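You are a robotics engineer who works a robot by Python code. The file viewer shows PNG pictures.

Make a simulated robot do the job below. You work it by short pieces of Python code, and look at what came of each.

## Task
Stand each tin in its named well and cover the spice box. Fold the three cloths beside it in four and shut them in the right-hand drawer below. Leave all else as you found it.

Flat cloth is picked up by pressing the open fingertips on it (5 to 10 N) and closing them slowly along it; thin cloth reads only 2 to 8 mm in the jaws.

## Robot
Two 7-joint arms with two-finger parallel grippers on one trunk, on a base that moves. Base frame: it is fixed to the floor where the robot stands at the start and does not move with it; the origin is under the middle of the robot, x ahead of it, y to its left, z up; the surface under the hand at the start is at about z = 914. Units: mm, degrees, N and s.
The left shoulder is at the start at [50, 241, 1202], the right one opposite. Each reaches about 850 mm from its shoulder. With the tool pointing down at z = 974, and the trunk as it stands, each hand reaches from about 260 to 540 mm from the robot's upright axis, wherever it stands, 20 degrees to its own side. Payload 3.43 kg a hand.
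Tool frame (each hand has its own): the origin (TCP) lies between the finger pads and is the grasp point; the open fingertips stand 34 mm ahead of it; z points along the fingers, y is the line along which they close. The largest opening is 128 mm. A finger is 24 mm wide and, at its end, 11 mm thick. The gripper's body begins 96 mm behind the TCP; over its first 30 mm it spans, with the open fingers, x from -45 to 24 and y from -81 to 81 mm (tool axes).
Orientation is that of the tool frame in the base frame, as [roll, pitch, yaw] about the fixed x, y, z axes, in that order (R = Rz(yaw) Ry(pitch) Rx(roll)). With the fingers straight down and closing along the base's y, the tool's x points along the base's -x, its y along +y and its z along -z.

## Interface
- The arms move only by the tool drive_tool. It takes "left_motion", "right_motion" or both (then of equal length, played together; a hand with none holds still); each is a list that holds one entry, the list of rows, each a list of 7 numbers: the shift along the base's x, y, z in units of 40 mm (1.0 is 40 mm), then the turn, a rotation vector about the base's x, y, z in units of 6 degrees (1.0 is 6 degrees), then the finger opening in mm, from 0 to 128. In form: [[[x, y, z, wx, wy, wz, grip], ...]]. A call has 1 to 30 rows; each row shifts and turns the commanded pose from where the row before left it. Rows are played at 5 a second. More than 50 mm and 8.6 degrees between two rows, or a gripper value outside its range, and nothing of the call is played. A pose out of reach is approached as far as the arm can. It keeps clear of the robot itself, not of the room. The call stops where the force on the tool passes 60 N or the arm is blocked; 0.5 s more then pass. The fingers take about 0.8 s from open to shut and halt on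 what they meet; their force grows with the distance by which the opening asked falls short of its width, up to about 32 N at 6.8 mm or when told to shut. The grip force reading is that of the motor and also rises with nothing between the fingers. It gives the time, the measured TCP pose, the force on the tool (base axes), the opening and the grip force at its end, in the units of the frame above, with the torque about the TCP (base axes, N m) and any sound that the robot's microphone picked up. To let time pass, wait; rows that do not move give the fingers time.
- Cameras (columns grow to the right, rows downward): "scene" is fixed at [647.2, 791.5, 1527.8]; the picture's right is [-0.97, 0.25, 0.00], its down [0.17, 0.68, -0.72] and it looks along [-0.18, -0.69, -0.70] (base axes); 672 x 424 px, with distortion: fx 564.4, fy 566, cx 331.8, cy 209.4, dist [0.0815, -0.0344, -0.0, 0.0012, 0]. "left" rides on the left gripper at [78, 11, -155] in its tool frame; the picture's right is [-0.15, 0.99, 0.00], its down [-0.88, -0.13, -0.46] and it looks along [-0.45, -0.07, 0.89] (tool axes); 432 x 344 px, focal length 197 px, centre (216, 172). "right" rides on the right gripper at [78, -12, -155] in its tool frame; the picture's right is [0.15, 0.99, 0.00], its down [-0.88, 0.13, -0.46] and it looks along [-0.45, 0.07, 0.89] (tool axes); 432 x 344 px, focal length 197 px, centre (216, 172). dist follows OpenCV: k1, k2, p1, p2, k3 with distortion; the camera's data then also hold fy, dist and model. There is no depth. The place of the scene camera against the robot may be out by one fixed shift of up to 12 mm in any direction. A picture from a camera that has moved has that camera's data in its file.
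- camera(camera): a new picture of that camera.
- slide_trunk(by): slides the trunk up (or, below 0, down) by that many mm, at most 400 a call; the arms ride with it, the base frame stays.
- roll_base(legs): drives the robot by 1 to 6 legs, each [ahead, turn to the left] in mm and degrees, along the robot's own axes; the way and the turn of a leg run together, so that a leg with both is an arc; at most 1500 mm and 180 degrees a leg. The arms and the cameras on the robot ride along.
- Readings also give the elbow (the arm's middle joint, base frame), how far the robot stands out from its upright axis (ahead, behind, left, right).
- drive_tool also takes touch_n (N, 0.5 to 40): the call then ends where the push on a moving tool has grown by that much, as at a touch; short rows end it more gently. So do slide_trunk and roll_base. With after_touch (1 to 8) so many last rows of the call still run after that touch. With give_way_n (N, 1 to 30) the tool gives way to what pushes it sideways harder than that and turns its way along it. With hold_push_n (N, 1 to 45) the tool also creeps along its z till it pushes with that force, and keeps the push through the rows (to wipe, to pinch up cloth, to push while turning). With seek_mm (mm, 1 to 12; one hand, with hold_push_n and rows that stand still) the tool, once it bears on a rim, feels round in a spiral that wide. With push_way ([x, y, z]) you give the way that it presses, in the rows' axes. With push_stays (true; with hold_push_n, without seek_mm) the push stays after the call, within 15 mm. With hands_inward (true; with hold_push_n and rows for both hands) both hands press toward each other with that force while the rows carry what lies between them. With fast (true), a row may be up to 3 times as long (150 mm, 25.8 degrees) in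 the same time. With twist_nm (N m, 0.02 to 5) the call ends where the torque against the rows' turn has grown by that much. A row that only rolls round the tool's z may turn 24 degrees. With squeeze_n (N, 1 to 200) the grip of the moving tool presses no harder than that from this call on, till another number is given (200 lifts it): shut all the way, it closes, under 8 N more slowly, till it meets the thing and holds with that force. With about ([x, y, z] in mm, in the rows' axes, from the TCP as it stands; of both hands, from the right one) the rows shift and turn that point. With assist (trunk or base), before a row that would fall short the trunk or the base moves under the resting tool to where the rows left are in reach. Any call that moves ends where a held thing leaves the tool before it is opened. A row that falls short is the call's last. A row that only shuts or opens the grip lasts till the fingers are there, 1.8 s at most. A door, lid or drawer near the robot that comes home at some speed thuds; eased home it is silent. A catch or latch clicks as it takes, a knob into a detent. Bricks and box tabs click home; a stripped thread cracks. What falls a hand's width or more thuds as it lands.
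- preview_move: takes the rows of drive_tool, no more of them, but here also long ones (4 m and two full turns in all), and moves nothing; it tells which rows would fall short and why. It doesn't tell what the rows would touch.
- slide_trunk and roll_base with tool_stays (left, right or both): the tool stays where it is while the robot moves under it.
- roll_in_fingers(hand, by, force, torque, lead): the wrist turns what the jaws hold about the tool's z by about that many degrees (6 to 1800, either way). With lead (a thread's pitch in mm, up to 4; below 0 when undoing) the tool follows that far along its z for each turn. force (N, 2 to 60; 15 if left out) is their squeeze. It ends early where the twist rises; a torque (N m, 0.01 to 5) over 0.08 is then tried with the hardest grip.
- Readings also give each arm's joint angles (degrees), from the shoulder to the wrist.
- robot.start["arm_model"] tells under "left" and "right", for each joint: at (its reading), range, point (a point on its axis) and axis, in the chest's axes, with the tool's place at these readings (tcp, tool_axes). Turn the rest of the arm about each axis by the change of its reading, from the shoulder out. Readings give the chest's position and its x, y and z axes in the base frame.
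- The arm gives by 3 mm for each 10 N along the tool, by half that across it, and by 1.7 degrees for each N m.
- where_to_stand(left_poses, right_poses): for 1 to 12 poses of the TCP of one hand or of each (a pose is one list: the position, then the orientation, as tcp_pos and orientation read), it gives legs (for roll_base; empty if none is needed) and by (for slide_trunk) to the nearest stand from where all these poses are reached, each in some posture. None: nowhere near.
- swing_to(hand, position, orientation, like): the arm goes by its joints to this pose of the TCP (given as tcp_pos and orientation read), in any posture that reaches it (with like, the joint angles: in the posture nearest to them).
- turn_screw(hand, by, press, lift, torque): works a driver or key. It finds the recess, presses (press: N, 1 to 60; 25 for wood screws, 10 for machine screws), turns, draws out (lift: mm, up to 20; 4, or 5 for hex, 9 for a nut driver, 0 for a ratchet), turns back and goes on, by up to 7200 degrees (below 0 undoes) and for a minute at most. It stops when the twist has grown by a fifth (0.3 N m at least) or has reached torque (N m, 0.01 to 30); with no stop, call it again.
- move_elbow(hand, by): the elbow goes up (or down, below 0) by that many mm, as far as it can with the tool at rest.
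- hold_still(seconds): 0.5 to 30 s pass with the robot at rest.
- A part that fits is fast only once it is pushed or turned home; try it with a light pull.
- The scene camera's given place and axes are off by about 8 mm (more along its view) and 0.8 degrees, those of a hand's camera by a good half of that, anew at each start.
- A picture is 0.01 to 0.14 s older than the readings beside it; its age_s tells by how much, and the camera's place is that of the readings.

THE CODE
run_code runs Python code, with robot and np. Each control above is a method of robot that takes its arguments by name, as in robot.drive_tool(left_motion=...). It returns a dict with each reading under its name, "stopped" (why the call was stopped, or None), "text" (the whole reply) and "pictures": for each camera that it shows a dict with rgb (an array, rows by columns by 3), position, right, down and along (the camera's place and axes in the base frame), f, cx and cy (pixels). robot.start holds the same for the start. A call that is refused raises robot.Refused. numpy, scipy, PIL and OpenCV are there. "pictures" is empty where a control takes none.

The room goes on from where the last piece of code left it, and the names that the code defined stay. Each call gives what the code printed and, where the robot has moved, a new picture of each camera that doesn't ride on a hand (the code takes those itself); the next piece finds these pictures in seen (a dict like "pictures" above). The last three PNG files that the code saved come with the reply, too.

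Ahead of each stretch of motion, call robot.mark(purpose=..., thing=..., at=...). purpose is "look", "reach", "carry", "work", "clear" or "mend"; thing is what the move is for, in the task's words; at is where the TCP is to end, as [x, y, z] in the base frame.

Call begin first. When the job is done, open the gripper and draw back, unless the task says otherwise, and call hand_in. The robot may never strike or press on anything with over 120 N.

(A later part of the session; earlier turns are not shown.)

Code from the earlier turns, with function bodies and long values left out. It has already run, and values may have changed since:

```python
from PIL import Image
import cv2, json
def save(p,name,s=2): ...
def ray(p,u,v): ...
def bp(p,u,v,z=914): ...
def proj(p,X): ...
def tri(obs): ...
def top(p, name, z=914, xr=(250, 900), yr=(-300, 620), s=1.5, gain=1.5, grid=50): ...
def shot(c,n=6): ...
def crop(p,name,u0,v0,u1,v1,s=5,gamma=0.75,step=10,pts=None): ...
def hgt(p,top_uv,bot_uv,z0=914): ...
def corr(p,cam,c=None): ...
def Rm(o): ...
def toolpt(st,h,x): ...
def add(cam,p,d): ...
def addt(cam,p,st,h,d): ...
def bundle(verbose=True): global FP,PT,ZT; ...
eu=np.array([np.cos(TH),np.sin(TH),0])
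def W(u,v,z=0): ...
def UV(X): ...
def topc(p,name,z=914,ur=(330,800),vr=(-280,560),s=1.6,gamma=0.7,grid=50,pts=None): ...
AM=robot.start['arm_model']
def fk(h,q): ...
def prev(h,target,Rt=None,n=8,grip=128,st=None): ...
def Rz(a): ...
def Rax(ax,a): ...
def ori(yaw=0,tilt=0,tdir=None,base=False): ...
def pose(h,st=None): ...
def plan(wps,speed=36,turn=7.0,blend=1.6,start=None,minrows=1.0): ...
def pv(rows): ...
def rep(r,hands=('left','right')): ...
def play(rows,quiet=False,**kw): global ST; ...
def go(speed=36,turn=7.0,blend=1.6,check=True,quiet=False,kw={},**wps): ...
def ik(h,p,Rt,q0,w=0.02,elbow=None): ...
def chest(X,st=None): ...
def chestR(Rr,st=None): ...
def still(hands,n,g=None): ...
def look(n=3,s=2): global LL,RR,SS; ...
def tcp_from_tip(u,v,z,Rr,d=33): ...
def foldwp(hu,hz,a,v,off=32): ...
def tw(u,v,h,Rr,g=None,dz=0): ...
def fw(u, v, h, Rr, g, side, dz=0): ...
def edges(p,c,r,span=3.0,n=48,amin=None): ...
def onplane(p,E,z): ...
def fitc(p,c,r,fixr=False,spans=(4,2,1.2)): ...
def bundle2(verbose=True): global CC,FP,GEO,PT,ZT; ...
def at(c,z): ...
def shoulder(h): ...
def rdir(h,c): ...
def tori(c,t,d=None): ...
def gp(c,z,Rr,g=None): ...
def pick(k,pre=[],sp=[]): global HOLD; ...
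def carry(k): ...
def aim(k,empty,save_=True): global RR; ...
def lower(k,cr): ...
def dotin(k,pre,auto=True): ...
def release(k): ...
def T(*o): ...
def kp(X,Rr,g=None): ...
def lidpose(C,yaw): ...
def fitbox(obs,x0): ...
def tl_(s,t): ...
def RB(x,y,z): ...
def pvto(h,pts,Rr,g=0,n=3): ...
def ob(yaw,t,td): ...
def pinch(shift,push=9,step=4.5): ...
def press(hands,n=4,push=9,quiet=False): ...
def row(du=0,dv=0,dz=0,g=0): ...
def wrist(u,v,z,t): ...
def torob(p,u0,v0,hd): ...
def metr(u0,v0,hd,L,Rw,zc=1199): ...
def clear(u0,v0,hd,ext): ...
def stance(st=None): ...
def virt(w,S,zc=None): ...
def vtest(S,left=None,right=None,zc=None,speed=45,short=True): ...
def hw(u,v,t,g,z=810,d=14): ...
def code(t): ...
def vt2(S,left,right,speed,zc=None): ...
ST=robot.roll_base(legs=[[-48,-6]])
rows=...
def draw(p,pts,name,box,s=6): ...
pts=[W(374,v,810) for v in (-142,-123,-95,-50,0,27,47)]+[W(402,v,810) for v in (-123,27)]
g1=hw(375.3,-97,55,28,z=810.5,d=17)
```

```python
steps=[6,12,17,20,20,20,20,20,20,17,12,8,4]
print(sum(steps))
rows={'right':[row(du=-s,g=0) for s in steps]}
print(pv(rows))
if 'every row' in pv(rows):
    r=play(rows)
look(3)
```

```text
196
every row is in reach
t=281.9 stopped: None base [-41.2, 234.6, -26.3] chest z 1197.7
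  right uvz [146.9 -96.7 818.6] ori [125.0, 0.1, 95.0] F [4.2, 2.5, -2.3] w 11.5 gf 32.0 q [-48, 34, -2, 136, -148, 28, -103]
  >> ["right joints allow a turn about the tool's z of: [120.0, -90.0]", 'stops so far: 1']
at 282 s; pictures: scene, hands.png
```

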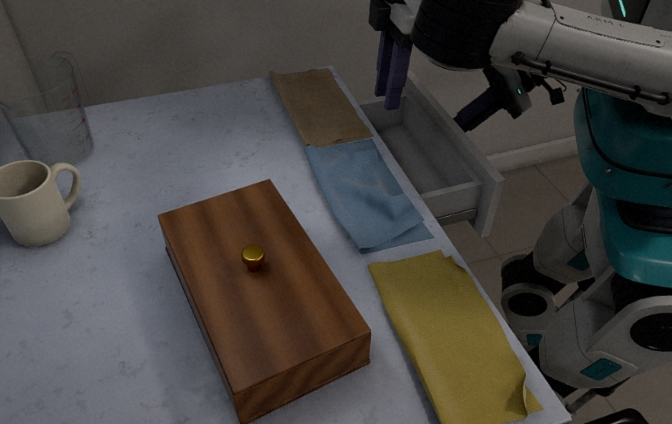

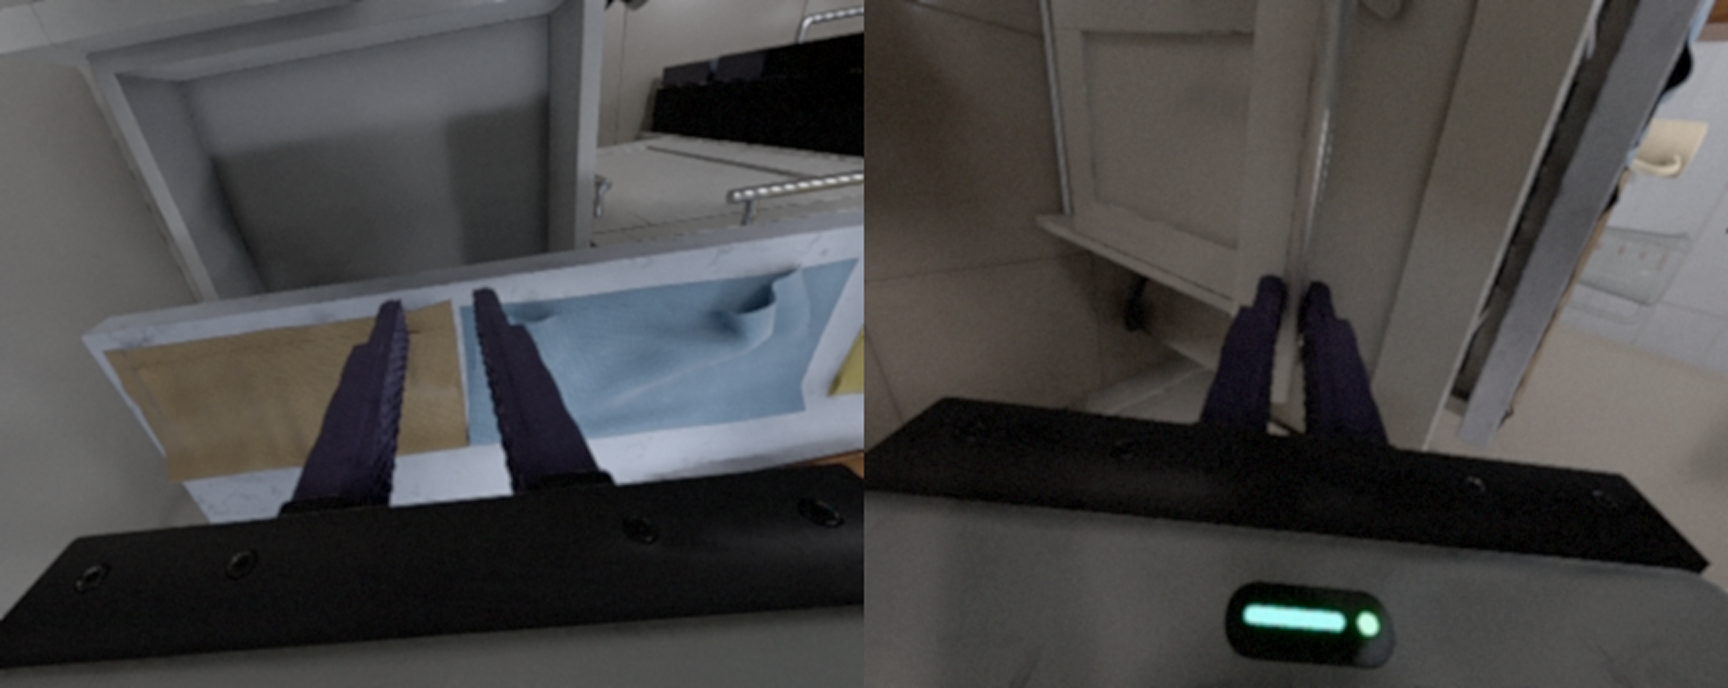

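```python
def crop2(p,name,u0,v0,u1,v1,s,g=0.6):
    q=dict(p); q['rgb']=(255*(p['rgb']/255.)**g).astype(np.uint8); crop(q,name,u0,v0,u1,v1,s)
crop2(SS,'a.png',345,55,520,250,6); crop2(LL,'b.png',20,0,320,160,5)
```

```text
at 282 s; pictures: a.png, b.png
```

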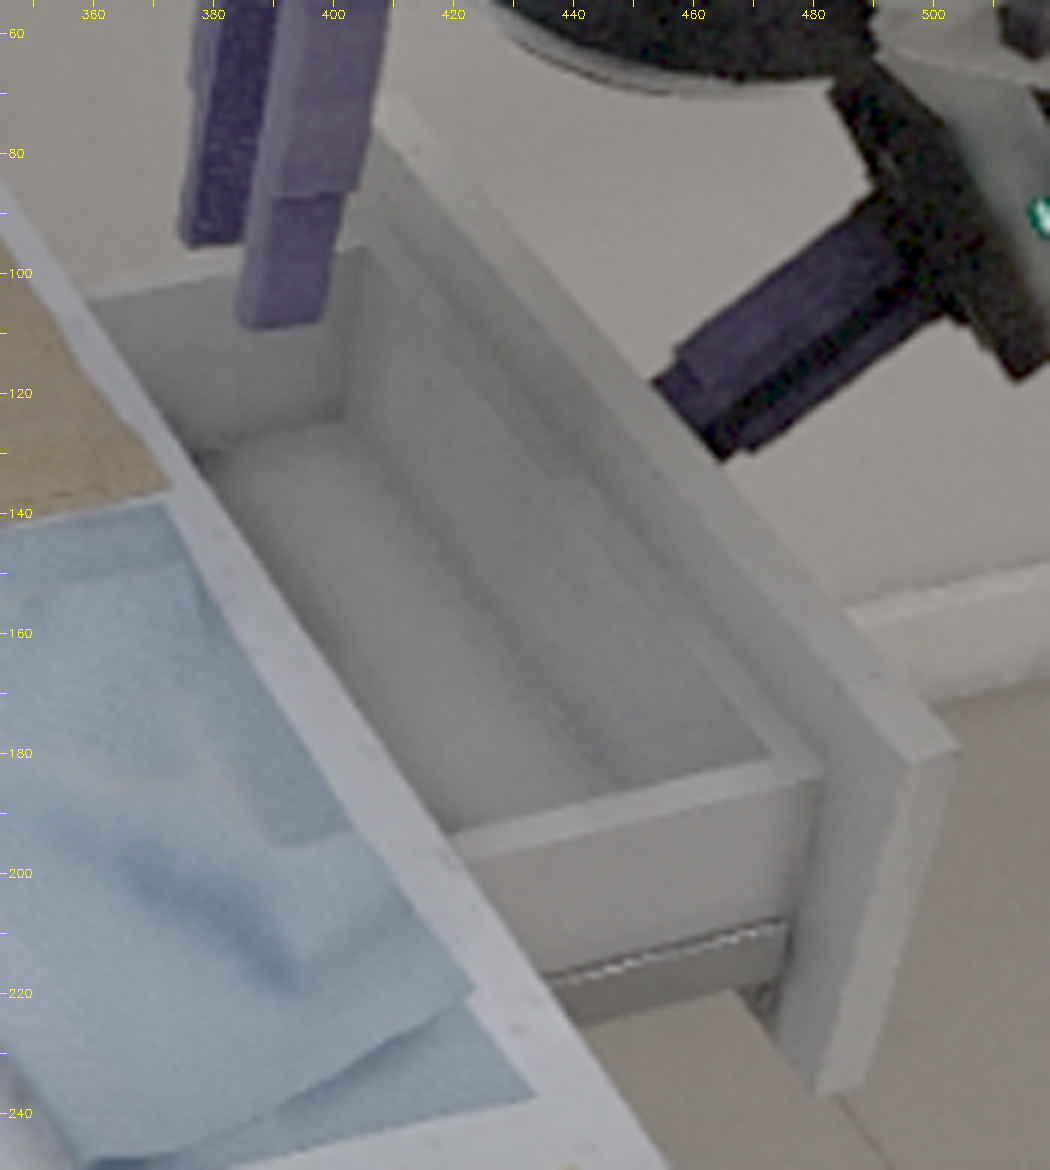

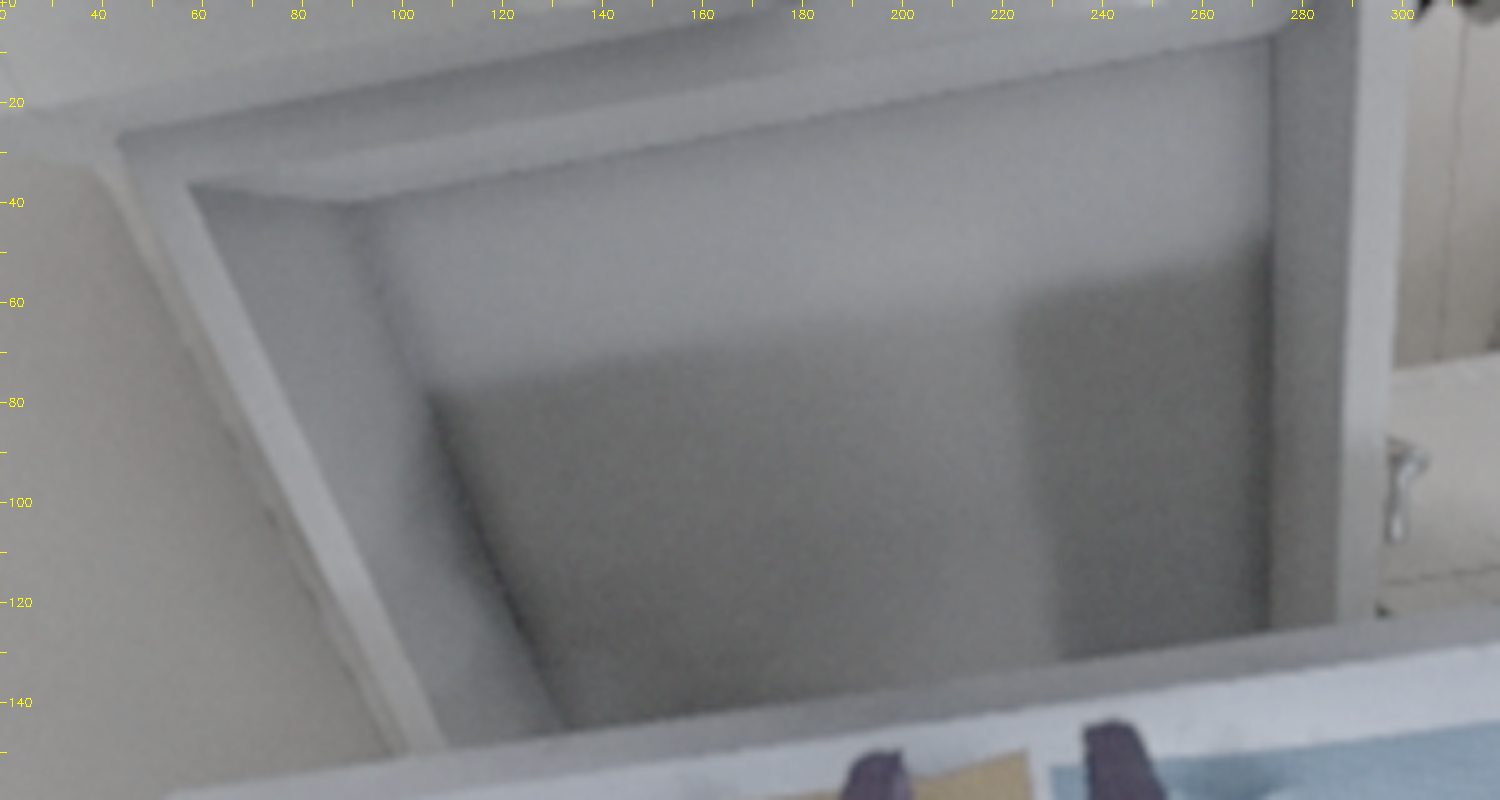

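```python
print('top inner right-front',T((LL,57,36.2),(SS,405.5,95.8)))
print('floor right-front',T((LL,90,40.5),(SS,402,124.3)))
for z in (835,840,845):
    print(z,'left wall inner',UV(bp(LL,290.5,8,z)),UV(bp(LL,287,122,z)),'outer',UV(bp(LL,300.5,8,z)),'scene corner',UV(bp(SS,473,180.5,z)), 'right wall',UV(bp(LL,109,149,z)))
for z in (755,760,765,770):
    print(z,'floor left',UV(bp(LL,274.5,7.5,z)),UV(bp(LL,273.5,124,z)),'floor right',UV(bp(LL,90,40.5,z)),UV(bp(LL,134,146,z)))
for z in (870,875,880): print(z,'front top corners',UV(bp(SS,504.5,179,z)),UV(bp(SS,496,181.5,z)),UV(bp(SS,411,70,z)))
```

```text
top inner right-front (array([ 227.5, -192.7,  848.1]), [0.1, 0.1])
floor right-front (array([ 229.5, -190.2,  777.1]), [0.1, 0.1])
835 left wall inner [240.6  99.7 835. ] [386.1 101.3 835. ] outer [242.4 112.1 835. ] scene corner [218.   82.9 835. ] right wall [ 388.1 -202.9  835. ]
840 left wall inner [241.1  98.1 840. ] [384.3  99.7 840. ] outer [242.9 110.2 840. ] scene corner [221.7  87.7 840. ] right wall [ 386.2 -199.7  840. ]
845 left wall inner [241.6  96.5 845. ] [382.5  98.  845. ] outer [243.4 108.4 845. ] scene corner [225.3  92.4 845. ] right wall [ 384.4 -196.5  845. ]
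755 floor left [228.4 101.  755. ] [415.3 100.5 755. ] floor right [ 227.1 -201.5  755. ] [ 419.1 -198.1  755. ]
760 floor left [228.9  99.7 760. ] [413.5  99.1 760. ] floor right [ 227.6 -199.   760. ] [ 417.2 -195.6  760. ]
765 floor left [229.5  98.4 765. ] [411.7  97.8 765. ] floor right [ 228.2 -196.4  765. ] [ 415.3 -193.1  765. ]
770 floor left [230.  97. 770.] [409.8  96.5 770. ] floor right [ 228.8 -193.9  770. ] [ 413.5 -190.6  770. ]
870 front top corners [191.1 130.5 870. ] [208.1 131.4 870. ] [ 190.4 -250.6  870. ]
875 front top corners [195.2 135.1 875. ] [212.1 136.1 875. ] [ 194.5 -243.   875. ]
880 front top corners [199.3 139.8 880. ] [216.1 140.7 880. ] [ 198.6 -235.4  880. ]
at 282 s; pictures: none, as the robot has not moved
```

```python
ZF=776
def dw(u,v,h,Rr,g=None,dz=0): return (tcp_from_tip(u,v,ZF+h+dz,Rr),Rr,g)
print(AM['left']['range'],AM['right']['range'])
print(pv({'right':[row(du=-8,g=0),row(du=-8,g=0)]}))
# wrist-only test of static reach from ik
def vik(S,h,w,q0):
    p,Rr,_=virt(w,S); return ik(h,chest(p),chestR(Rr),q0)
for S in [(-20,237,-31),(-20,237,-38),(-20,237,-44),(10,210,-40),(10,210,-46)]:
    for v in (-110,-140,-166):
        A=ori(0,10); B=ori(-180,5,0)
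        wl=[tw(330,20,100,ori(0,10),0),dw(248,v+90,150,A,0),dw(248,v+90,110,A,0),dw(248,v,5,A,0)]
        wr=[(W(140,-160,950),ori(-130,20,0),0),dw(341,v+20,150,B,0),dw(341,v+90,110,B,0),dw(341,v,5,B,0)]
        print(S,v,vt2(S,wl,wr,[45,45,25,15]))
```

```text
[[-66.0, 170.0], [-23.0, 147.0], [-147.0, 147.0], [2.0, 144.0], [-164.0, 164.0], [-115.0, 115.0], [-172.0, 172.0]] [[-66.0, 170.0], [-23.0, 147.0], [-147.0, 147.0], [2.0, 144.0], [-164.0, 164.0], [-115.0, 115.0], [-172.0, 172.0]]
every row is in reach
(-20, 237, -31) -110 left  25, 26 (row 25:  the robot's body; short by 15.0  | right  2, 3, 4, 5, 6, 7, 9, 10, 11, 12, 13, 14, 15, 16, 17 (row 2: joint 4 at its end (1 is at the shoulder); short by 13.0  /26
(-20, 237, -31) -140 left  21, 22, 23, 24, 25, 26 (row 21:  the robot's body; short by 7.0  | right  2, 3, 4, 5, 6, 7, 9, 10, 11, 12, 13, 14, 15, 16, 17 (row 2: joint 4 at its end (1 is at the shoulder); short by 13.0  /26
(-20, 237, -31) -166 left  20, 21, 22, 23, 24, 25, 26 (row 20:  the robot's body; short by 15.0  | right  2, 3, 4, 5, 6, 7, 9, 10, 11, 12, 13, 14, 15, 16, 17 (row 2: joint 4 at its end (1 is at the shoulder); short by 13.0  /26
(-20, 237, -38) -110 right  2, 3, 4, 5, 6, 7, 9, 10, 11, 12, 13, 14, 15, 16, 17 (row 2: joint 4 at its end (1 is at the shoulder); short by 13.0  /26
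(-20, 237, -38) -140 left  26 (row 26:  the robot's body; short by 14.0  | right  2, 3, 4, 5, 6, 7, 9, 10, 11, 12, 13, 14, 15, 16 (row 2: joint 4 at its end (1 is at the shoulder); short by 13.0  /26
(-20, 237, -38) -166 left  23, 24, 25, 26 (row 23:  the robot's body; short by 6.0  | right  2, 3, 4, 5, 6, 7, 9, 10, 11, 12, 13, 14, 15, 16, 17 (row 2: joint 4 at its end (1 is at the shoulder); short by 13.0  /26
(-20, 237, -44) -110 right  2, 3, 4, 5, 6, 7, 8, 9, 10, 11, 12, 13, 14, 15, 16 (row 2: joint 4 at its end (1 is at the shoulder); short by 16.0  /25
(-20, 237, -44) -140 right  2, 3, 4, 5, 6, 7, 8, 9, 10, 11, 12, 13, 14, 15, 16 (row 2: joint 4 at its end (1 is at the shoulder); short by 16.0  /25
(-20, 237, -44) -166 right  2, 3, 4, 5, 6, 8, 9, 10, 11, 12, 13, 14, 15, 16 (row 2: joint 4 at its end (1 is at the shoulder); short by 16.0  /25
(10, 210, -40) -110 right  2, 3, 4, 5, 6, 7, 8, 9, 10, 11, 12, 13, 14, 15, 16 (row 2: joint 4 at its end (1 is at the shoulder); short by 18.0  /25
(10, 210, -40) -140 right  2, 3, 4, 5, 6, 8, 9, 10, 11, 12, 13, 14, 15, 16 (row 2: joint 4 at its end (1 is at the shoulder); short by 18.0  /25
(10, 210, -40) -166 left  25 (row 25:  the robot's body; short by 8.0  | right  2, 3, 4, 5, 6, 8, 9, 10, 11, 12, 13, 14, 15, 16 (row 2: joint 4 at its end (1 is at the shoulder); short by 18.0  /25
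(10, 210, -46) -110 right  2, 3, 4, 5, 6, 7, 8, 9, 10, 11, 12, 13, 14, 15, 16 (row 2: joint 4 at its end (1 is at the shoulder); short by 20.0  /25
(10, 210, -46) -140 right  2, 3, 4, 5, 6, 7, 8, 9, 10, 11, 12, 13, 14, 15, 16 (row 2: joint 4 at its end (1 is at the shoulder); short by 20.0  /25
(10, 210, -46) -166 right  2, 3, 4, 5, 6, 8, 9, 10, 11, 12, 13, 14, 15, 16 (row 2: joint 4 at its end (1 is at the shoulder); short by 20.0  /25
at 282 s; pictures: scene
```

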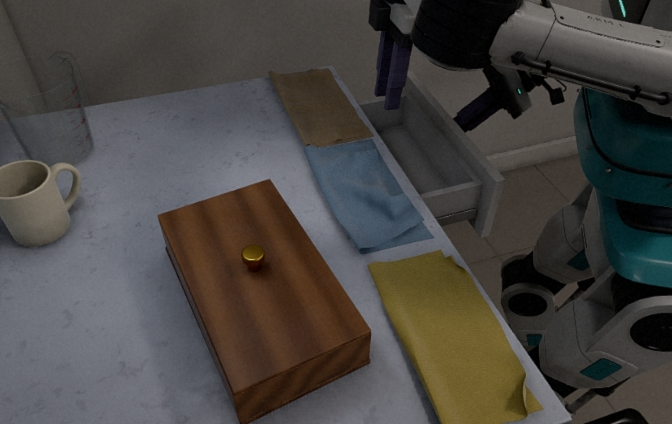

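```python
p0,R0=pose('right')
p1=p0-16*eu; p2=p1-R0[:,2]*30
A=ori(0,19); B=ori(-180,13,0)
vm=-126.5
wr=[(p1,R0,28),(p2,R0,28),(W(115,-215,885),ori(-90,46,0),30),(W(230,-255,985),ori(-125,26,0),32),tw(420,-215,65,ori(-172,14,0),32),tw(494,vm-8,40,B,32),tw(494,vm,10,B,32)]
pl,Rl=pose('left')
wl=[(pl,Rl,32)]*3+[tw(365,-30,62,ori(0,10),32),tw(380,-70,55,ori(0,17),32),tw(400,vm+4,38,A,32),tw(401,vm,10,A,32)]
rows=plan({'left':wl,'right':wr},speed=[20,20,40,42,42,30,15],turn=8); print(len(rows['left']))
print(pv(rows))
```

```text
25
left hand would fall short: row 21, 22 (row 21: the arm would meet the other arm; short by 7.0 mm and 0.0 degrees; another posture of the arm reaches the last pose; with assist the robot looks for a place from which the rows are in reach)
right hand would fall short: row 22 (row 22: the arm would meet the other arm; short by 14.0 mm and 1.0 degrees; another posture of the arm reaches the last pose; with assist the robot looks for a place from which the rows are in reach)
at 282 s; pictures: scene
```

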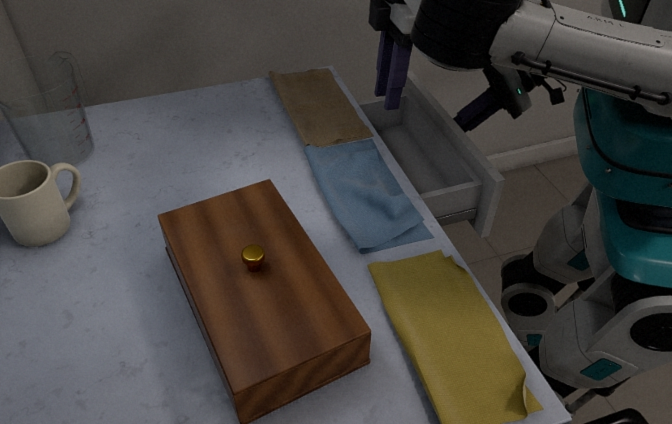

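```python
r=play({'right':[row(du=-8,g=0),row(du=-7,g=0),row(g=28)]})
robot.mark(purpose='reach',thing='tan cloth',at=[float(x) for x in tw(494,vm,2,B)[0]])
p0,R0=pose('right'); p2=p0-R0[:,2]*30
wr=[(p2,R0,28),(W(115,-215,885),ori(-90,46,0),30),(W(230,-255,985),ori(-125,26,0),32),tw(420,-225,65,ori(-172,14,0),32),tw(494,-175,45,B,32)]
wl=[(pl,Rl,32)]*2+[tw(365,-30,62,ori(0,10),32),tw(380,-55,55,ori(0,17),32),tw(395,-85,42,A,32)]
r=go(left=wl,right=wr,speed=[20,40,42,42,32],turn=8)
look(2)
a=topc(LL,None,z=916,ur=(350,560),vr=(-290,60),s=3,gamma=0.7,grid=50)
b=topc(RR,None,z=916,ur=(350,560),vr=(-290,60),s=3,gamma=0.7,grid=50)
Image.fromarray(np.concatenate([a,b],0)).save('top.png')
```

```text
t=283.3 stopped: None base [-41.2, 234.6, -26.3] chest z 1197.4
  right uvz [130.8 -96.9 820.6] ori [124.9, 0.1, 95.0] F [-0.7, 1.8, 2.8] w 27.5 gf 0.0 q [-52, 33, 1, 137, -144, 27, -109]
  >> ["right joints allow a turn about the tool's z of: [120.0, -90.0]", 'stops so far: 1']
t=288.4 stopped: None base [-41.2, 234.6, -26.3] chest z 1198.8
  left uvz [384.3 -85.2 987.4] ori [-179.8, 18.9, -174.6] F [0.7, 1.6, 0.1] w 32.0 gf 0.0 q [102, -8, -103, 71, 88, -86, 110]
  right uvz [ 486.  -174.9  990.5] ori [-179.5, -12.9, 4.9] F [0.0, -0.9, -0.4] w 30.5 gf 0.1 q [76, 8, -52, 55, -125, 96, 4]
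  >> ["left joints allow a turn about the tool's z of: [200.0, -50.0]", "right joints allow a turn about the tool's z of: [170.0, -180.0]", 'stops so far: 1']
at 288 s; pictures: scene, hands.png, top.png
```

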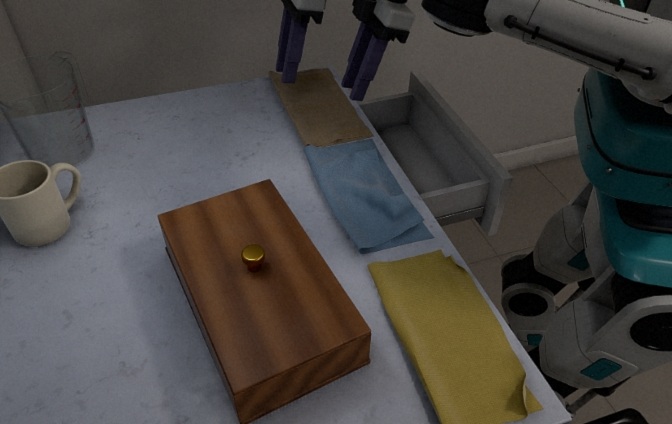

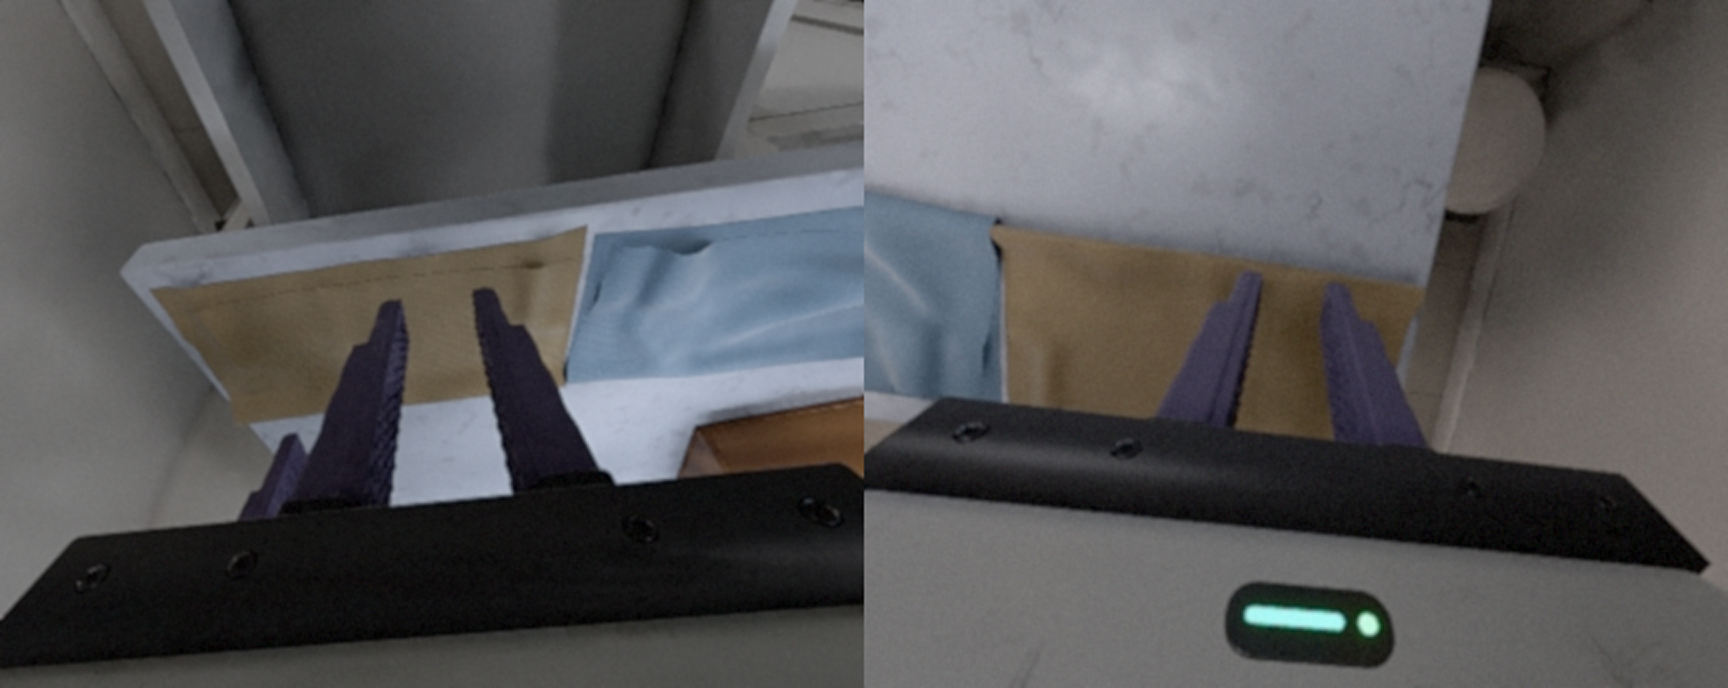

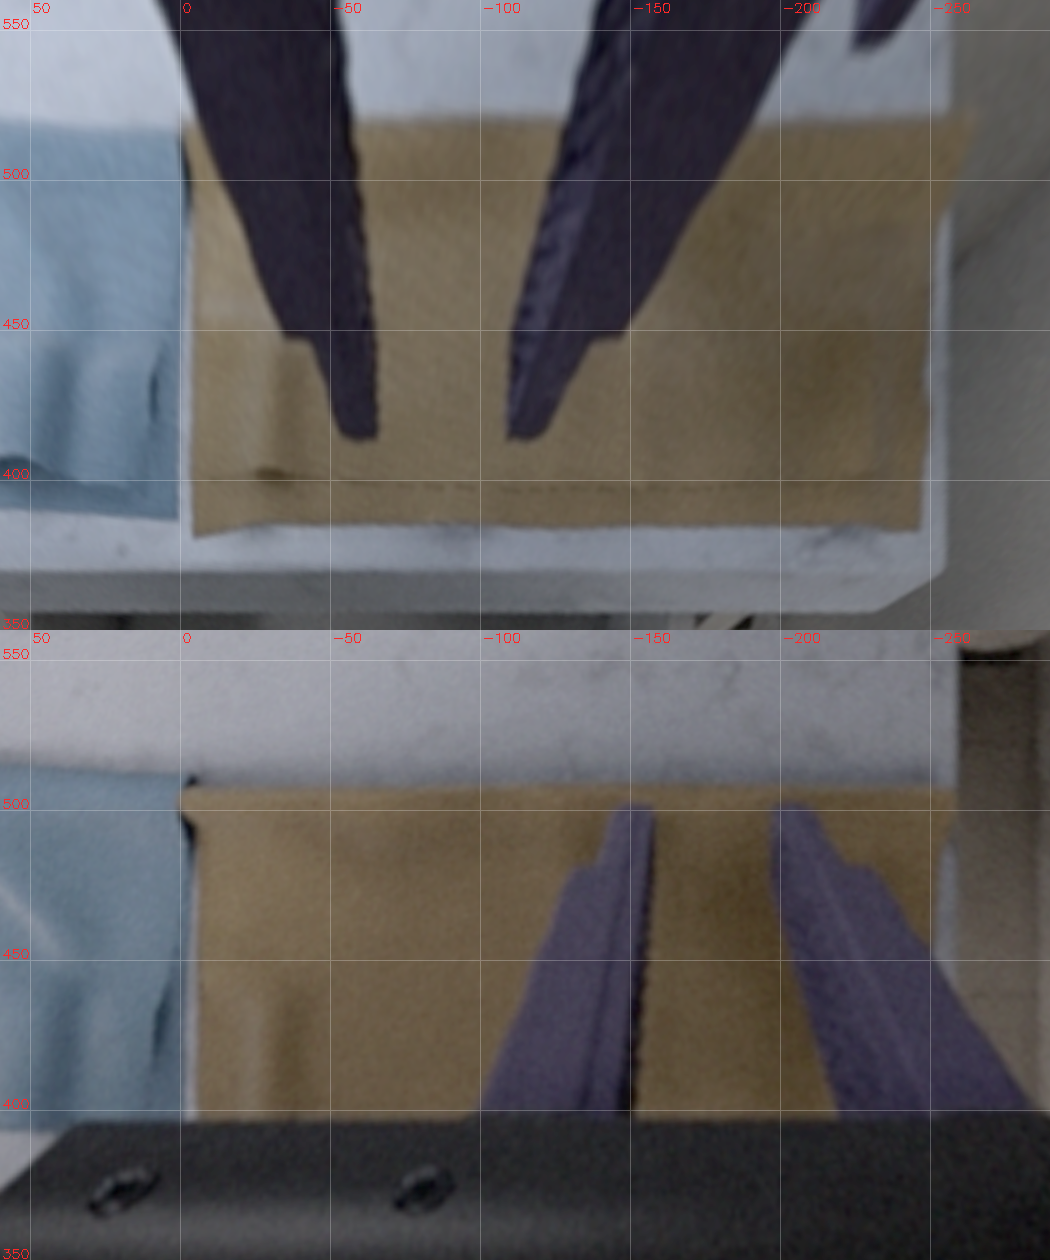

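```python
print(ST['right_elbow'] if 'right_elbow' in ST else [k for k in ST if 'elbow' in k]); print(UV(ST['right_elbow']),UV(ST['left_elbow']))
for tl,tr in [(19,13),(19,10),(16,12),(14,12),(22,13)]:
    A=ori(0,tl); B=ori(-180,tr,0)
    wl=[tw(401,-125.5,24,A,30),tw(401.5,-125.5,9,A,30),tw(401.5,-125.5,140,A,0)]
    wr=[tw(497,-127,24,B,30),tw(497,-127,9,B,30),tw(497,-127,140,B,0)]
    rows=plan({'left':wl,'right':wr},speed=[10,8,15],turn=8); print(tl,tr,len(rows['left']),pv(rows))
```

```text
[161.0, -169.0, 1134.0]
[ 145.6 -182.5 1134. ] [ 377.3  203.7 1256. ]
19 13 18 left hand would fall short: row 3 (row 3: the arm would meet the other arm; short by 3.0 mm and 0.0 degrees; no clear posture reaches the last pose from here; it does with the base 100.0 mm ahead and 0.0 to the left; it does with the tool turned by [-28.0, -2.0, -10.0] degrees about the base axes; with assist the robot looks for a place from which the rows are in reach)
19 10 18 left hand would fall short: row 3 (row 3: the arm would meet the other arm; short by 4.0 mm and 0.0 degrees; no clear posture reaches the last pose from here; it does with the base 100.0 mm ahead and 0.0 to the left; it does with the tool turned by [-28.0, -2.0, -10.0] degrees about the base axes; with assist the robot looks for a place from which the rows are in reach)
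16 12 18 left hand would fall short: row 3 (row 3: the arm would meet the other arm; short by 4.0 mm and 0.0 degrees; no clear posture reaches the last pose from here; it does with the base 100.0 mm ahead and 0.0 to the left; it does with the tool turned by [-29.0, -2.0, -8.0] degrees about the base axes; with assist the robot looks for a place from which the rows are in reach)
14 12 18 left hand would fall short: row 3 (row 3: the arm would meet the other arm; short by 4.0 mm and 0.0 degrees; no clear posture reaches the last pose from here; it does with the base 100.0 mm ahead and 0.0 to the left; it does with the tool turned by [-29.0, -2.0, -7.0] degrees about the base axes; with assist the robot looks for a place from which the rows are in reach)
22 13 18 every row is in reach
at 288 s; pictures: scene
```

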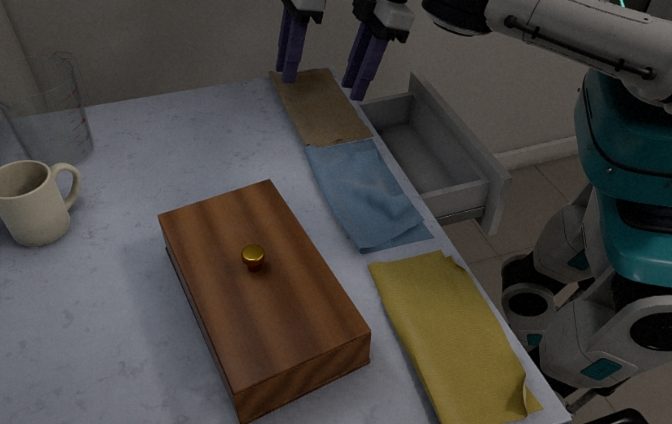

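```python
A=ori(0,22); B=ori(-180,13,0)
r=go(left=[tw(401,-125.5,24,A,30),tw(401.5,-125.5,9,A,30)],right=[tw(497,-127,24,B,30),tw(497,-127,9,B,30)],speed=[10,8],turn=8)
look(1)
```

```text
Traceback (most recent call last):
  File "code93", line 2, in <module>
    r=go(left=[tw(401,-125.5,24,A,30),tw(401.5,-125.5,9,A,30)],right=[tw(497,-127,24,B,30),tw(497,-127,9,B,30)],speed=[10,8],turn=8)
  File "code9", line 72, in go
    if 'every row is in reach' not in t: raise RuntimeError(t)
                                         ^^^^^^^^^^^^^^^^^^^^^
RuntimeError: right hand would fall short: row 6 (row 6: the arm would meet the other arm; short by 6.0 mm and 0.0 degrees; another posture of the arm reaches the last pose; with assist the robot looks for a place from which the rows are in reach)
at 288 s; pictures: scene
```

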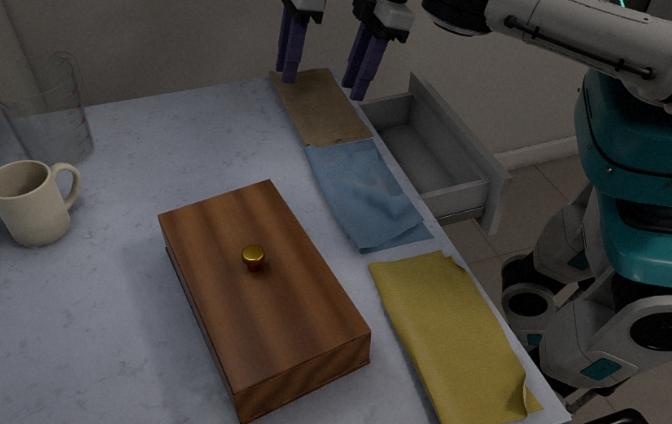

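```python
def segd(a,b,c,d):
    s=np.linspace(0,1,40); P=a+np.outer(s,b-a); Q=c+np.outer(s,d-c)
    D=np.linalg.norm(P[:,None]-Q[None],axis=2); i,j=np.unravel_index(D.argmin(),D.shape); return D.min(),s[i],s[j]
qL=ST['left_joint angles']; qR=ST['right_joint angles']
t,Rr,pp=fk('right',qR); print(pp.round(),t.round())
def links(h,q):
    t,Rr,pp=fk(h,q); return pp[3],pp[5],t
for S in [stance(),(-20,237,-28),(-20,237,-35),(0,225,-31),(0,225,-35),(15,216,-33),(27.7,207,-33)]:
    wl_=virt(tw(401.5,-125.5,5,A),S); wr_=virt(tw(497,-127,5,B),S)
    ql,el,_=ik('left',chest(wl_[0]),chestR(wl_[1]),qL); e1,w1,t1=links('left',ql)
    out=[]
    for ez_ in (-110,-70,-30,10,50,90,130):
        qr,er,ep=ik('right',chest(wr_[0]),chestR(wr_[1]),qR,elbow=ez_); e2,w2,t2=links('right',qr)
        out.append('%d:%.0f/%.0f/%.0f'%(ep[2],segd(e2,w2,w1,t1)[0],segd(e2,w2,e1,w1)[0],segd(w2,t2,w1,t1)[0]))
    print(np.round(S),el,er,out)
```

```text
[[  50. -177.    0.]
 [  50. -241.    0.]
 [ 139. -254.  -23.]
 [ 353. -269.  -64.]
 [ 439. -227.  -44.]
 [ 595. -114.   22.]
 [ 605. -107.  -31.]] [ 639.  -85. -208.]
[-20. 237. -31.] 0.0 0.2 ['-109:12/32/98', '-70:25/28/98', '-31:32/32/98', '8:40/40/98', '47:50/50/98', '85:60/60/98', '108:68/67/98']
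[-20 237 -28] 0.0 0.1 ['-109:22/37/98', '-70:33/36/98', '-30:40/40/98', '8:46/46/98', '47:54/54/98', '86:64/64/98', '118:73/73/98']
[-20 237 -35] 0.0 0.4 ['-108:2/29/98', '-70:16/20/98', '-31:24/24/98', '8:34/34/98', '46:45/45/98', '83:58/57/98', '95:63/59/98']
[  0 225 -31] 0.0 0.1 ['-109:28/41/98', '-70:39/41/98', '-30:45/45/98', '8:51/51/98', '48:58/58/98', '87:67/67/98', '123:76/75/98']
[  0 225 -35] 0.0 0.1 ['-109:18/35/98', '-70:30/33/98', '-30:37/37/98', '8:44/44/98', '47:52/52/98', '86:62/62/98', '116:72/69/98']
[ 15 216 -33] 0.0 0.0 ['-109:33/45/98', '-70:43/46/98', '-30:50/50/98', '8:55/55/98', '48:61/61/98', '87:69/69/98', '124:78/77/98']
[ 28. 207. -33.] 0.0 0.0 ['-110:41/52/98', '-70:50/53/98', '-30:56/56/98', '8:61/61/98', '48:67/67/98', '87:73/73/98', '126:81/80/98']
at 288 s; pictures: none, as the robot has not moved
```

```python
def armgap(S,wl_,wr_,zc=None,ezs=(-60,0,60,120,180),ezl=(None,)):
    a=virt(wl_,S,zc); b=virt(wr_,S,zc); out=[]
    for e_l in ezl:
        ql,el,epl=ik('left',chest(a[0]),chestR(a[1]),qL,elbow=e_l); e1,w1,t1=links('left',ql)
        for e_ in ezs:
            qr,er,ep=ik('right',chest(b[0]),chestR(b[1]),qR,elbow=e_); e2,w2,t2=links('right',qr)
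            out.append('%d:%.0f'%(ep[2],min(segd(e2,w2,w1,t1)[0],segd(e2,w2,e1,w1)[0],segd(w2,t2,e1,w1)[0]))+('!' if er>1.5 or el>1.5 else ''))
    return ' '.join(out)+'  yL=%.0f j2L=%.0f'%(w1[1],ql[1])
for S in [(28,208,-28),(28,208,-31),(45,198,-28),(45,198,-31)]:
    print(S,'clr %.0f'%clear(*S,229))
    for tl,tr in [(19,10),(24,13),(24,8)]:
        print('  tan',tl,tr,armgap(S,tw(401.5,-125.5,5,ori(0,tl)),tw(497,-127,5,ori(-180,tr,0))))
for S in [(28,208,-40),(28,208,-45),(45,198,-40),(45,198,-44)]:
    print(S,'clr %.0f'%clear(*S,229))
    for v,h in [(-30,150),(-100,60),(-166,5)]:
        print('  A',v,h,armgap(S,dw(248,v,h,ori(0,10)),dw(343,v,h,ori(-180,4,0))))
for S in [(28,208,-31),(-20,237,-31),(-20,237,-22)]:
    print(S,'clr %.0f'%clear(*S,229))
    for v,h in [(-80,150),(0,60),(70,5)]:
        print('  B',v,h,armgap(S,dw(248,v,h,ori(0,10)),dw(343,v,h,ori(-180,4,0))))
for S in [(28,208,-15),(-20,237,-10),(-20,237,0)]:
    print(S,'clr %.0f'%clear(*S,229),'blue',armgap(S,tw(405,125,5,ori(0,15)),tw(500,125,5,ori(-180,8,0))))
for S in [(-20,237,10),(-20,237,15)]:
    print(S,'clr %.0f'%clear(*S,229),'yel',armgap(S,tw(405,398,5,ori(0,15)),tw(500,398,5,ori(-180,8,0))))
```

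```text
(28, 208, -28) clr 49
  tan 19 10 -60:56 -1:63 58:70 116:79 149:85  yL=-157 j2L=-17
  tan 24 13 -60:64 -1:72 58:81 117:91 154:97  yL=-167 j2L=-19
  tan 24 8 -60:65 -1:76 58:87 116:100 144:105  yL=-167 j2L=-19
(28, 208, -31) clr 48
  tan 19 10 -60:51 -1:58 58:66 116:76 143:80  yL=-135 j2L=-13
  tan 24 13 -60:59 -1:68 58:77 116:88 150:92  yL=-147 j2L=-15
  tan 24 8 -60:59 -1:70 58:82 116:96 138:99  yL=-147 j2L=-15
(45, 198, -28) clr 29
  tan 19 10 -60:64 -1:71 58:76 117:84 160:90  yL=-156 j2L=-16
  tan 24 13 -60:72 -1:80 58:87 117:96 164:101  yL=-166 j2L=-19
  tan 24 8 -60:75 -1:85 58:95 117:106 156:111  yL=-166 j2L=-19
(45, 198, -31) clr 29
  tan 19 10 -60:59 -1:66 58:72 117:81 155:85  yL=-135 j2L=-13
  tan 24 13 -60:67 -1:75 58:84 117:93 161:96  yL=-147 j2L=-15
  tan 24 8 -60:69 -1:80 58:90 116:102 151:105  yL=-147 j2L=-15
(28, 208, -40) clr 44
  A -30 150 -60:73 0:73 58:73 118:73 177:70  yL=-68 j2L=-1
  A -100 60 -60:72 -1:79 58:80 117:79 142:76  yL=-121 j2L=-11
  A -166 5 -61:62 -1:76 57:84 79:85 80:85  yL=-172 j2L=-22
(28, 208, -45) clr 39
  A -30 150 -60:67 0:67 58:67 118:66 176:62  yL=-42 j2L=4
  A -100 60 -60:66 -1:72 58:73 116:70 138:67  yL=-92 j2L=-5
  A -166 5 -61:56 -1:70 56:76 75:76 75:76  yL=-139 j2L=-16
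(45, 198, -40) clr 24
  A -30 150 -60:67 0:67 59:67 118:67 177:66  yL=-71 j2L=-3
  A -100 60 -60:78 -1:80 58:79 117:77 150:74  yL=-124 j2L=-12
  A -166 5 -61:67 -1:79 57:84 85:85 86:85  yL=-175 j2L=-22
(45, 198, -44) clr 21
  A -30 150 -60:62 0:62 59:62 118:62 177:60  yL=-52 j2L=1
  A -100 60 -60:72 -1:74 58:74 117:71 148:67  yL=-102 j2L=-8
  A -166 5 -61:62 -1:74 57:78 83:79 84:78  yL=-150 j2L=-17
(28, 208, -31) clr 48
  B -80 150 -60:84 0:88 58:89 118:89 177:87  yL=-154 j2L=-16
  B 0 60 -60:79 -1:79 58:79 117:79 168:74  yL=-86 j2L=-8
  B 70 5 -60:67 -1:67 58:67 113:65 114:65  yL=-26 j2L=-1
(-20, 237, -31) clr 104
  B -80 150 -60:68 0:72 58:75 118:78 176:82  yL=-154 j2L=-15
  B 0 60 -60:90 -1:91 58:91 117:88 145:85  yL=-86 j2L=-5
  B 70 5 -61:85 -1:85 57:84 101:79 102:78  yL=-26 j2L=3
(-20, 237, -22) clr 105
  B -80 150 -60:81! 0:85! 58:86! 118:88! 177:91!  yL=-199 j2L=-23
  B 0 60 -60:99 -1:101 58:101 117:100 146:98  yL=-134 j2L=-14
  B 70 5 -60:96 -1:96 58:95 106:93 107:92  yL=-69 j2L=-6
(28, 208, -15) clr 38 blue -60:106 0:110 58:111 117:110 173:102  yL=3 j2L=13
(-20, 237, -10) clr 79 blue -60:98 0:103 58:104 117:102 163:97  yL=-45 j2L=5
(-20, 237, 0) clr 53 blue -60:107 0:111 58:112 118:111 174:108  yL=-109 j2L=-7
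(-20, 237, 10) clr 35 yel -60:116 -1:119 57:119 113:114 122:111  yL=100 j2L=31
(-20, 237, 15) clr 31 yel -60:120 -1:122 58:122 116:120 138:115  yL=67 j2L=25
at 288 s; pictures: none, as the robot has not moved
```

```python
ST=robot.roll_base(legs=[[54,2]],tool_stays='both'); rep(ST); print(stance(),UV(ST['right_elbow']))
A=ori(0,22); B=ori(-180,10,0)
wl=[tw(401,-125.5,24,A,30),tw(401.5,-125.5,9,A,30),tw(401.5,-125.5,140,A,0)]
wr=[tw(497,-127,24,B,30),tw(497,-127,9,B,30),tw(497,-127,140,B,0)]
print(pv(plan({'left':wl,'right':wr},speed=[14,8,20],turn=8)))
if ST['right_elbow'][2]<1230:
    ST=robot.move_elbow(hand='right',by=float(1270-ST['right_elbow'][2])); rep(ST,['right']); print(UV(ST['right_elbow']))
print(pv(plan({'left':wl,'right':wr},speed=[14,8,20],turn=8)))
```

```text
t=290.7 stopped: None base [12.8, 206.6, -24.3] chest z 1199.0
  left uvz [384.6 -85.1 987.5] ori [-179.7, 18.7, -174.4] F [3.5, 0.5, -0.6] w 32.0 gf 0.2 q [104, -8, -102, 82, 89, -87, 119]
  right uvz [ 487.1 -175.4  990.4] ori [-179.7, -12.9, 5.0] F [0.8, 0.5, 0.6] w 30.5 gf 0.1 q [69, 18, -50, 78, -123, 103, 16]
  >> ['stops so far: 1']
(30.864844109329383, 204.6820983821174, -29.330000000000002) [ 165.6 -240.4 1102. ]
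left hand would fall short: row 4 (row 4: the arm would meet the other arm; short by 9.0 mm and 1.0 degrees; no clear posture reaches the last pose from here; it does with the base 100.0 mm ahead and 0.0 to the left; it does with the tool turned by [-28.0, -2.0, -11.0] degrees about the base axes; with assist the robot looks for a place from which the rows are in reach)
t=292.7 stopped: None base [12.8, 206.6, -24.3] chest z 1199.0
  right uvz [ 487.1 -175.5  990.3] ori [-179.6, -12.9, 5.0] F [1.2, 0.5, 0.4] w 30.5 gf 0.1 q [105, 24, -110, 78, -78, 68, 22]
  >> ['stops so far: 1']
[ 150.4 -264.2 1269. ]
left hand would fall short: row 11, 12 (row 11: the arm would meet the other arm; short by 4.0 mm and 0.0 degrees; no clear posture reaches the last pose from here; it does with the base 100.0 mm ahead and 0.0 to the left; it does with the tool turned by [-14.0, -1.0, -6.0] degrees about the base axes; with assist the robot looks for a place from which the rows are in reach)
at 293 s; pictures: scene
```

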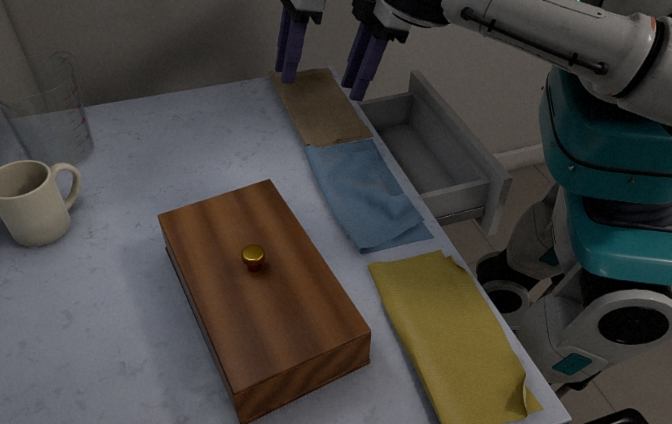

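```python
r=go(left=[tw(401,-125.5,24,A,30),tw(401.5,-125.5,7.5,A,30)],right=[tw(497,-127,24,B,30),tw(497,-127,6,B,30)],speed=[14,8],turn=8)
robot.mark(purpose='work',thing='tan cloth',at=[float(x) for x in tw(401.5,-125.5,5,A)[0]])
r=press(['left','right'],n=4)
look(2)
a=topc(LL,None,z=916,ur=(360,540),vr=(-220,-30),s=4,gamma=0.7,grid=50)
b=topc(RR,None,z=916,ur=(360,540),vr=(-220,-30),s=4,gamma=0.7,grid=50)
Image.fromarray(np.concatenate([a,b],1)).save('top.png')
```

```text
t=295.1 stopped: None base [12.8, 206.6, -24.3] chest z 1199.0
  left uvz [ 388.5 -125.6  952.2] ori [180.0, 22.0, -175.2] F [1.4, 1.2, 2.0] w 29.0 gf 0.1 q [99, -17, -106, 69, 84, -85, 115]
  right uvz [ 491.  -126.8  952.9] ori [-179.9, -9.9, 5.0] F [0.5, 0.2, 0.8] w 29.5 gf 0.1 q [102, 17, -111, 77, -79, 67, 28]
  >> ["left joints allow a turn about the tool's z of: [220.0, -60.0]", "right joints allow a turn about the tool's z of: [160.0, -200.0]", 'stops so far: 1']
t=296.0 stopped: None base [12.8, 206.6, -24.3] chest z 1199.2
  left uvz [ 388.4 -125.5  950.7] ori [-179.8, 22.3, -175.0] F [1.8, 0.0, 9.9] w 29.0 gf 0.1 q [98, -17, -106, 69, 84, -85, 115]
  right uvz [ 491.2 -126.7  950.9] ori [180.0, -10.1, 5.0] F [-0.6, -0.9, 8.5] w 29.5 gf 0.0 q [102, 17, -111, 77, -79, 66, 28]
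  >> ["left joints allow a turn about the tool's z of: [190.0, -60.0]", "right joints allow a turn about the tool's z of: [160.0, -200.0]", 'stops so far: 1']
at 296 s; pictures: scene, hands.png, top.png
```

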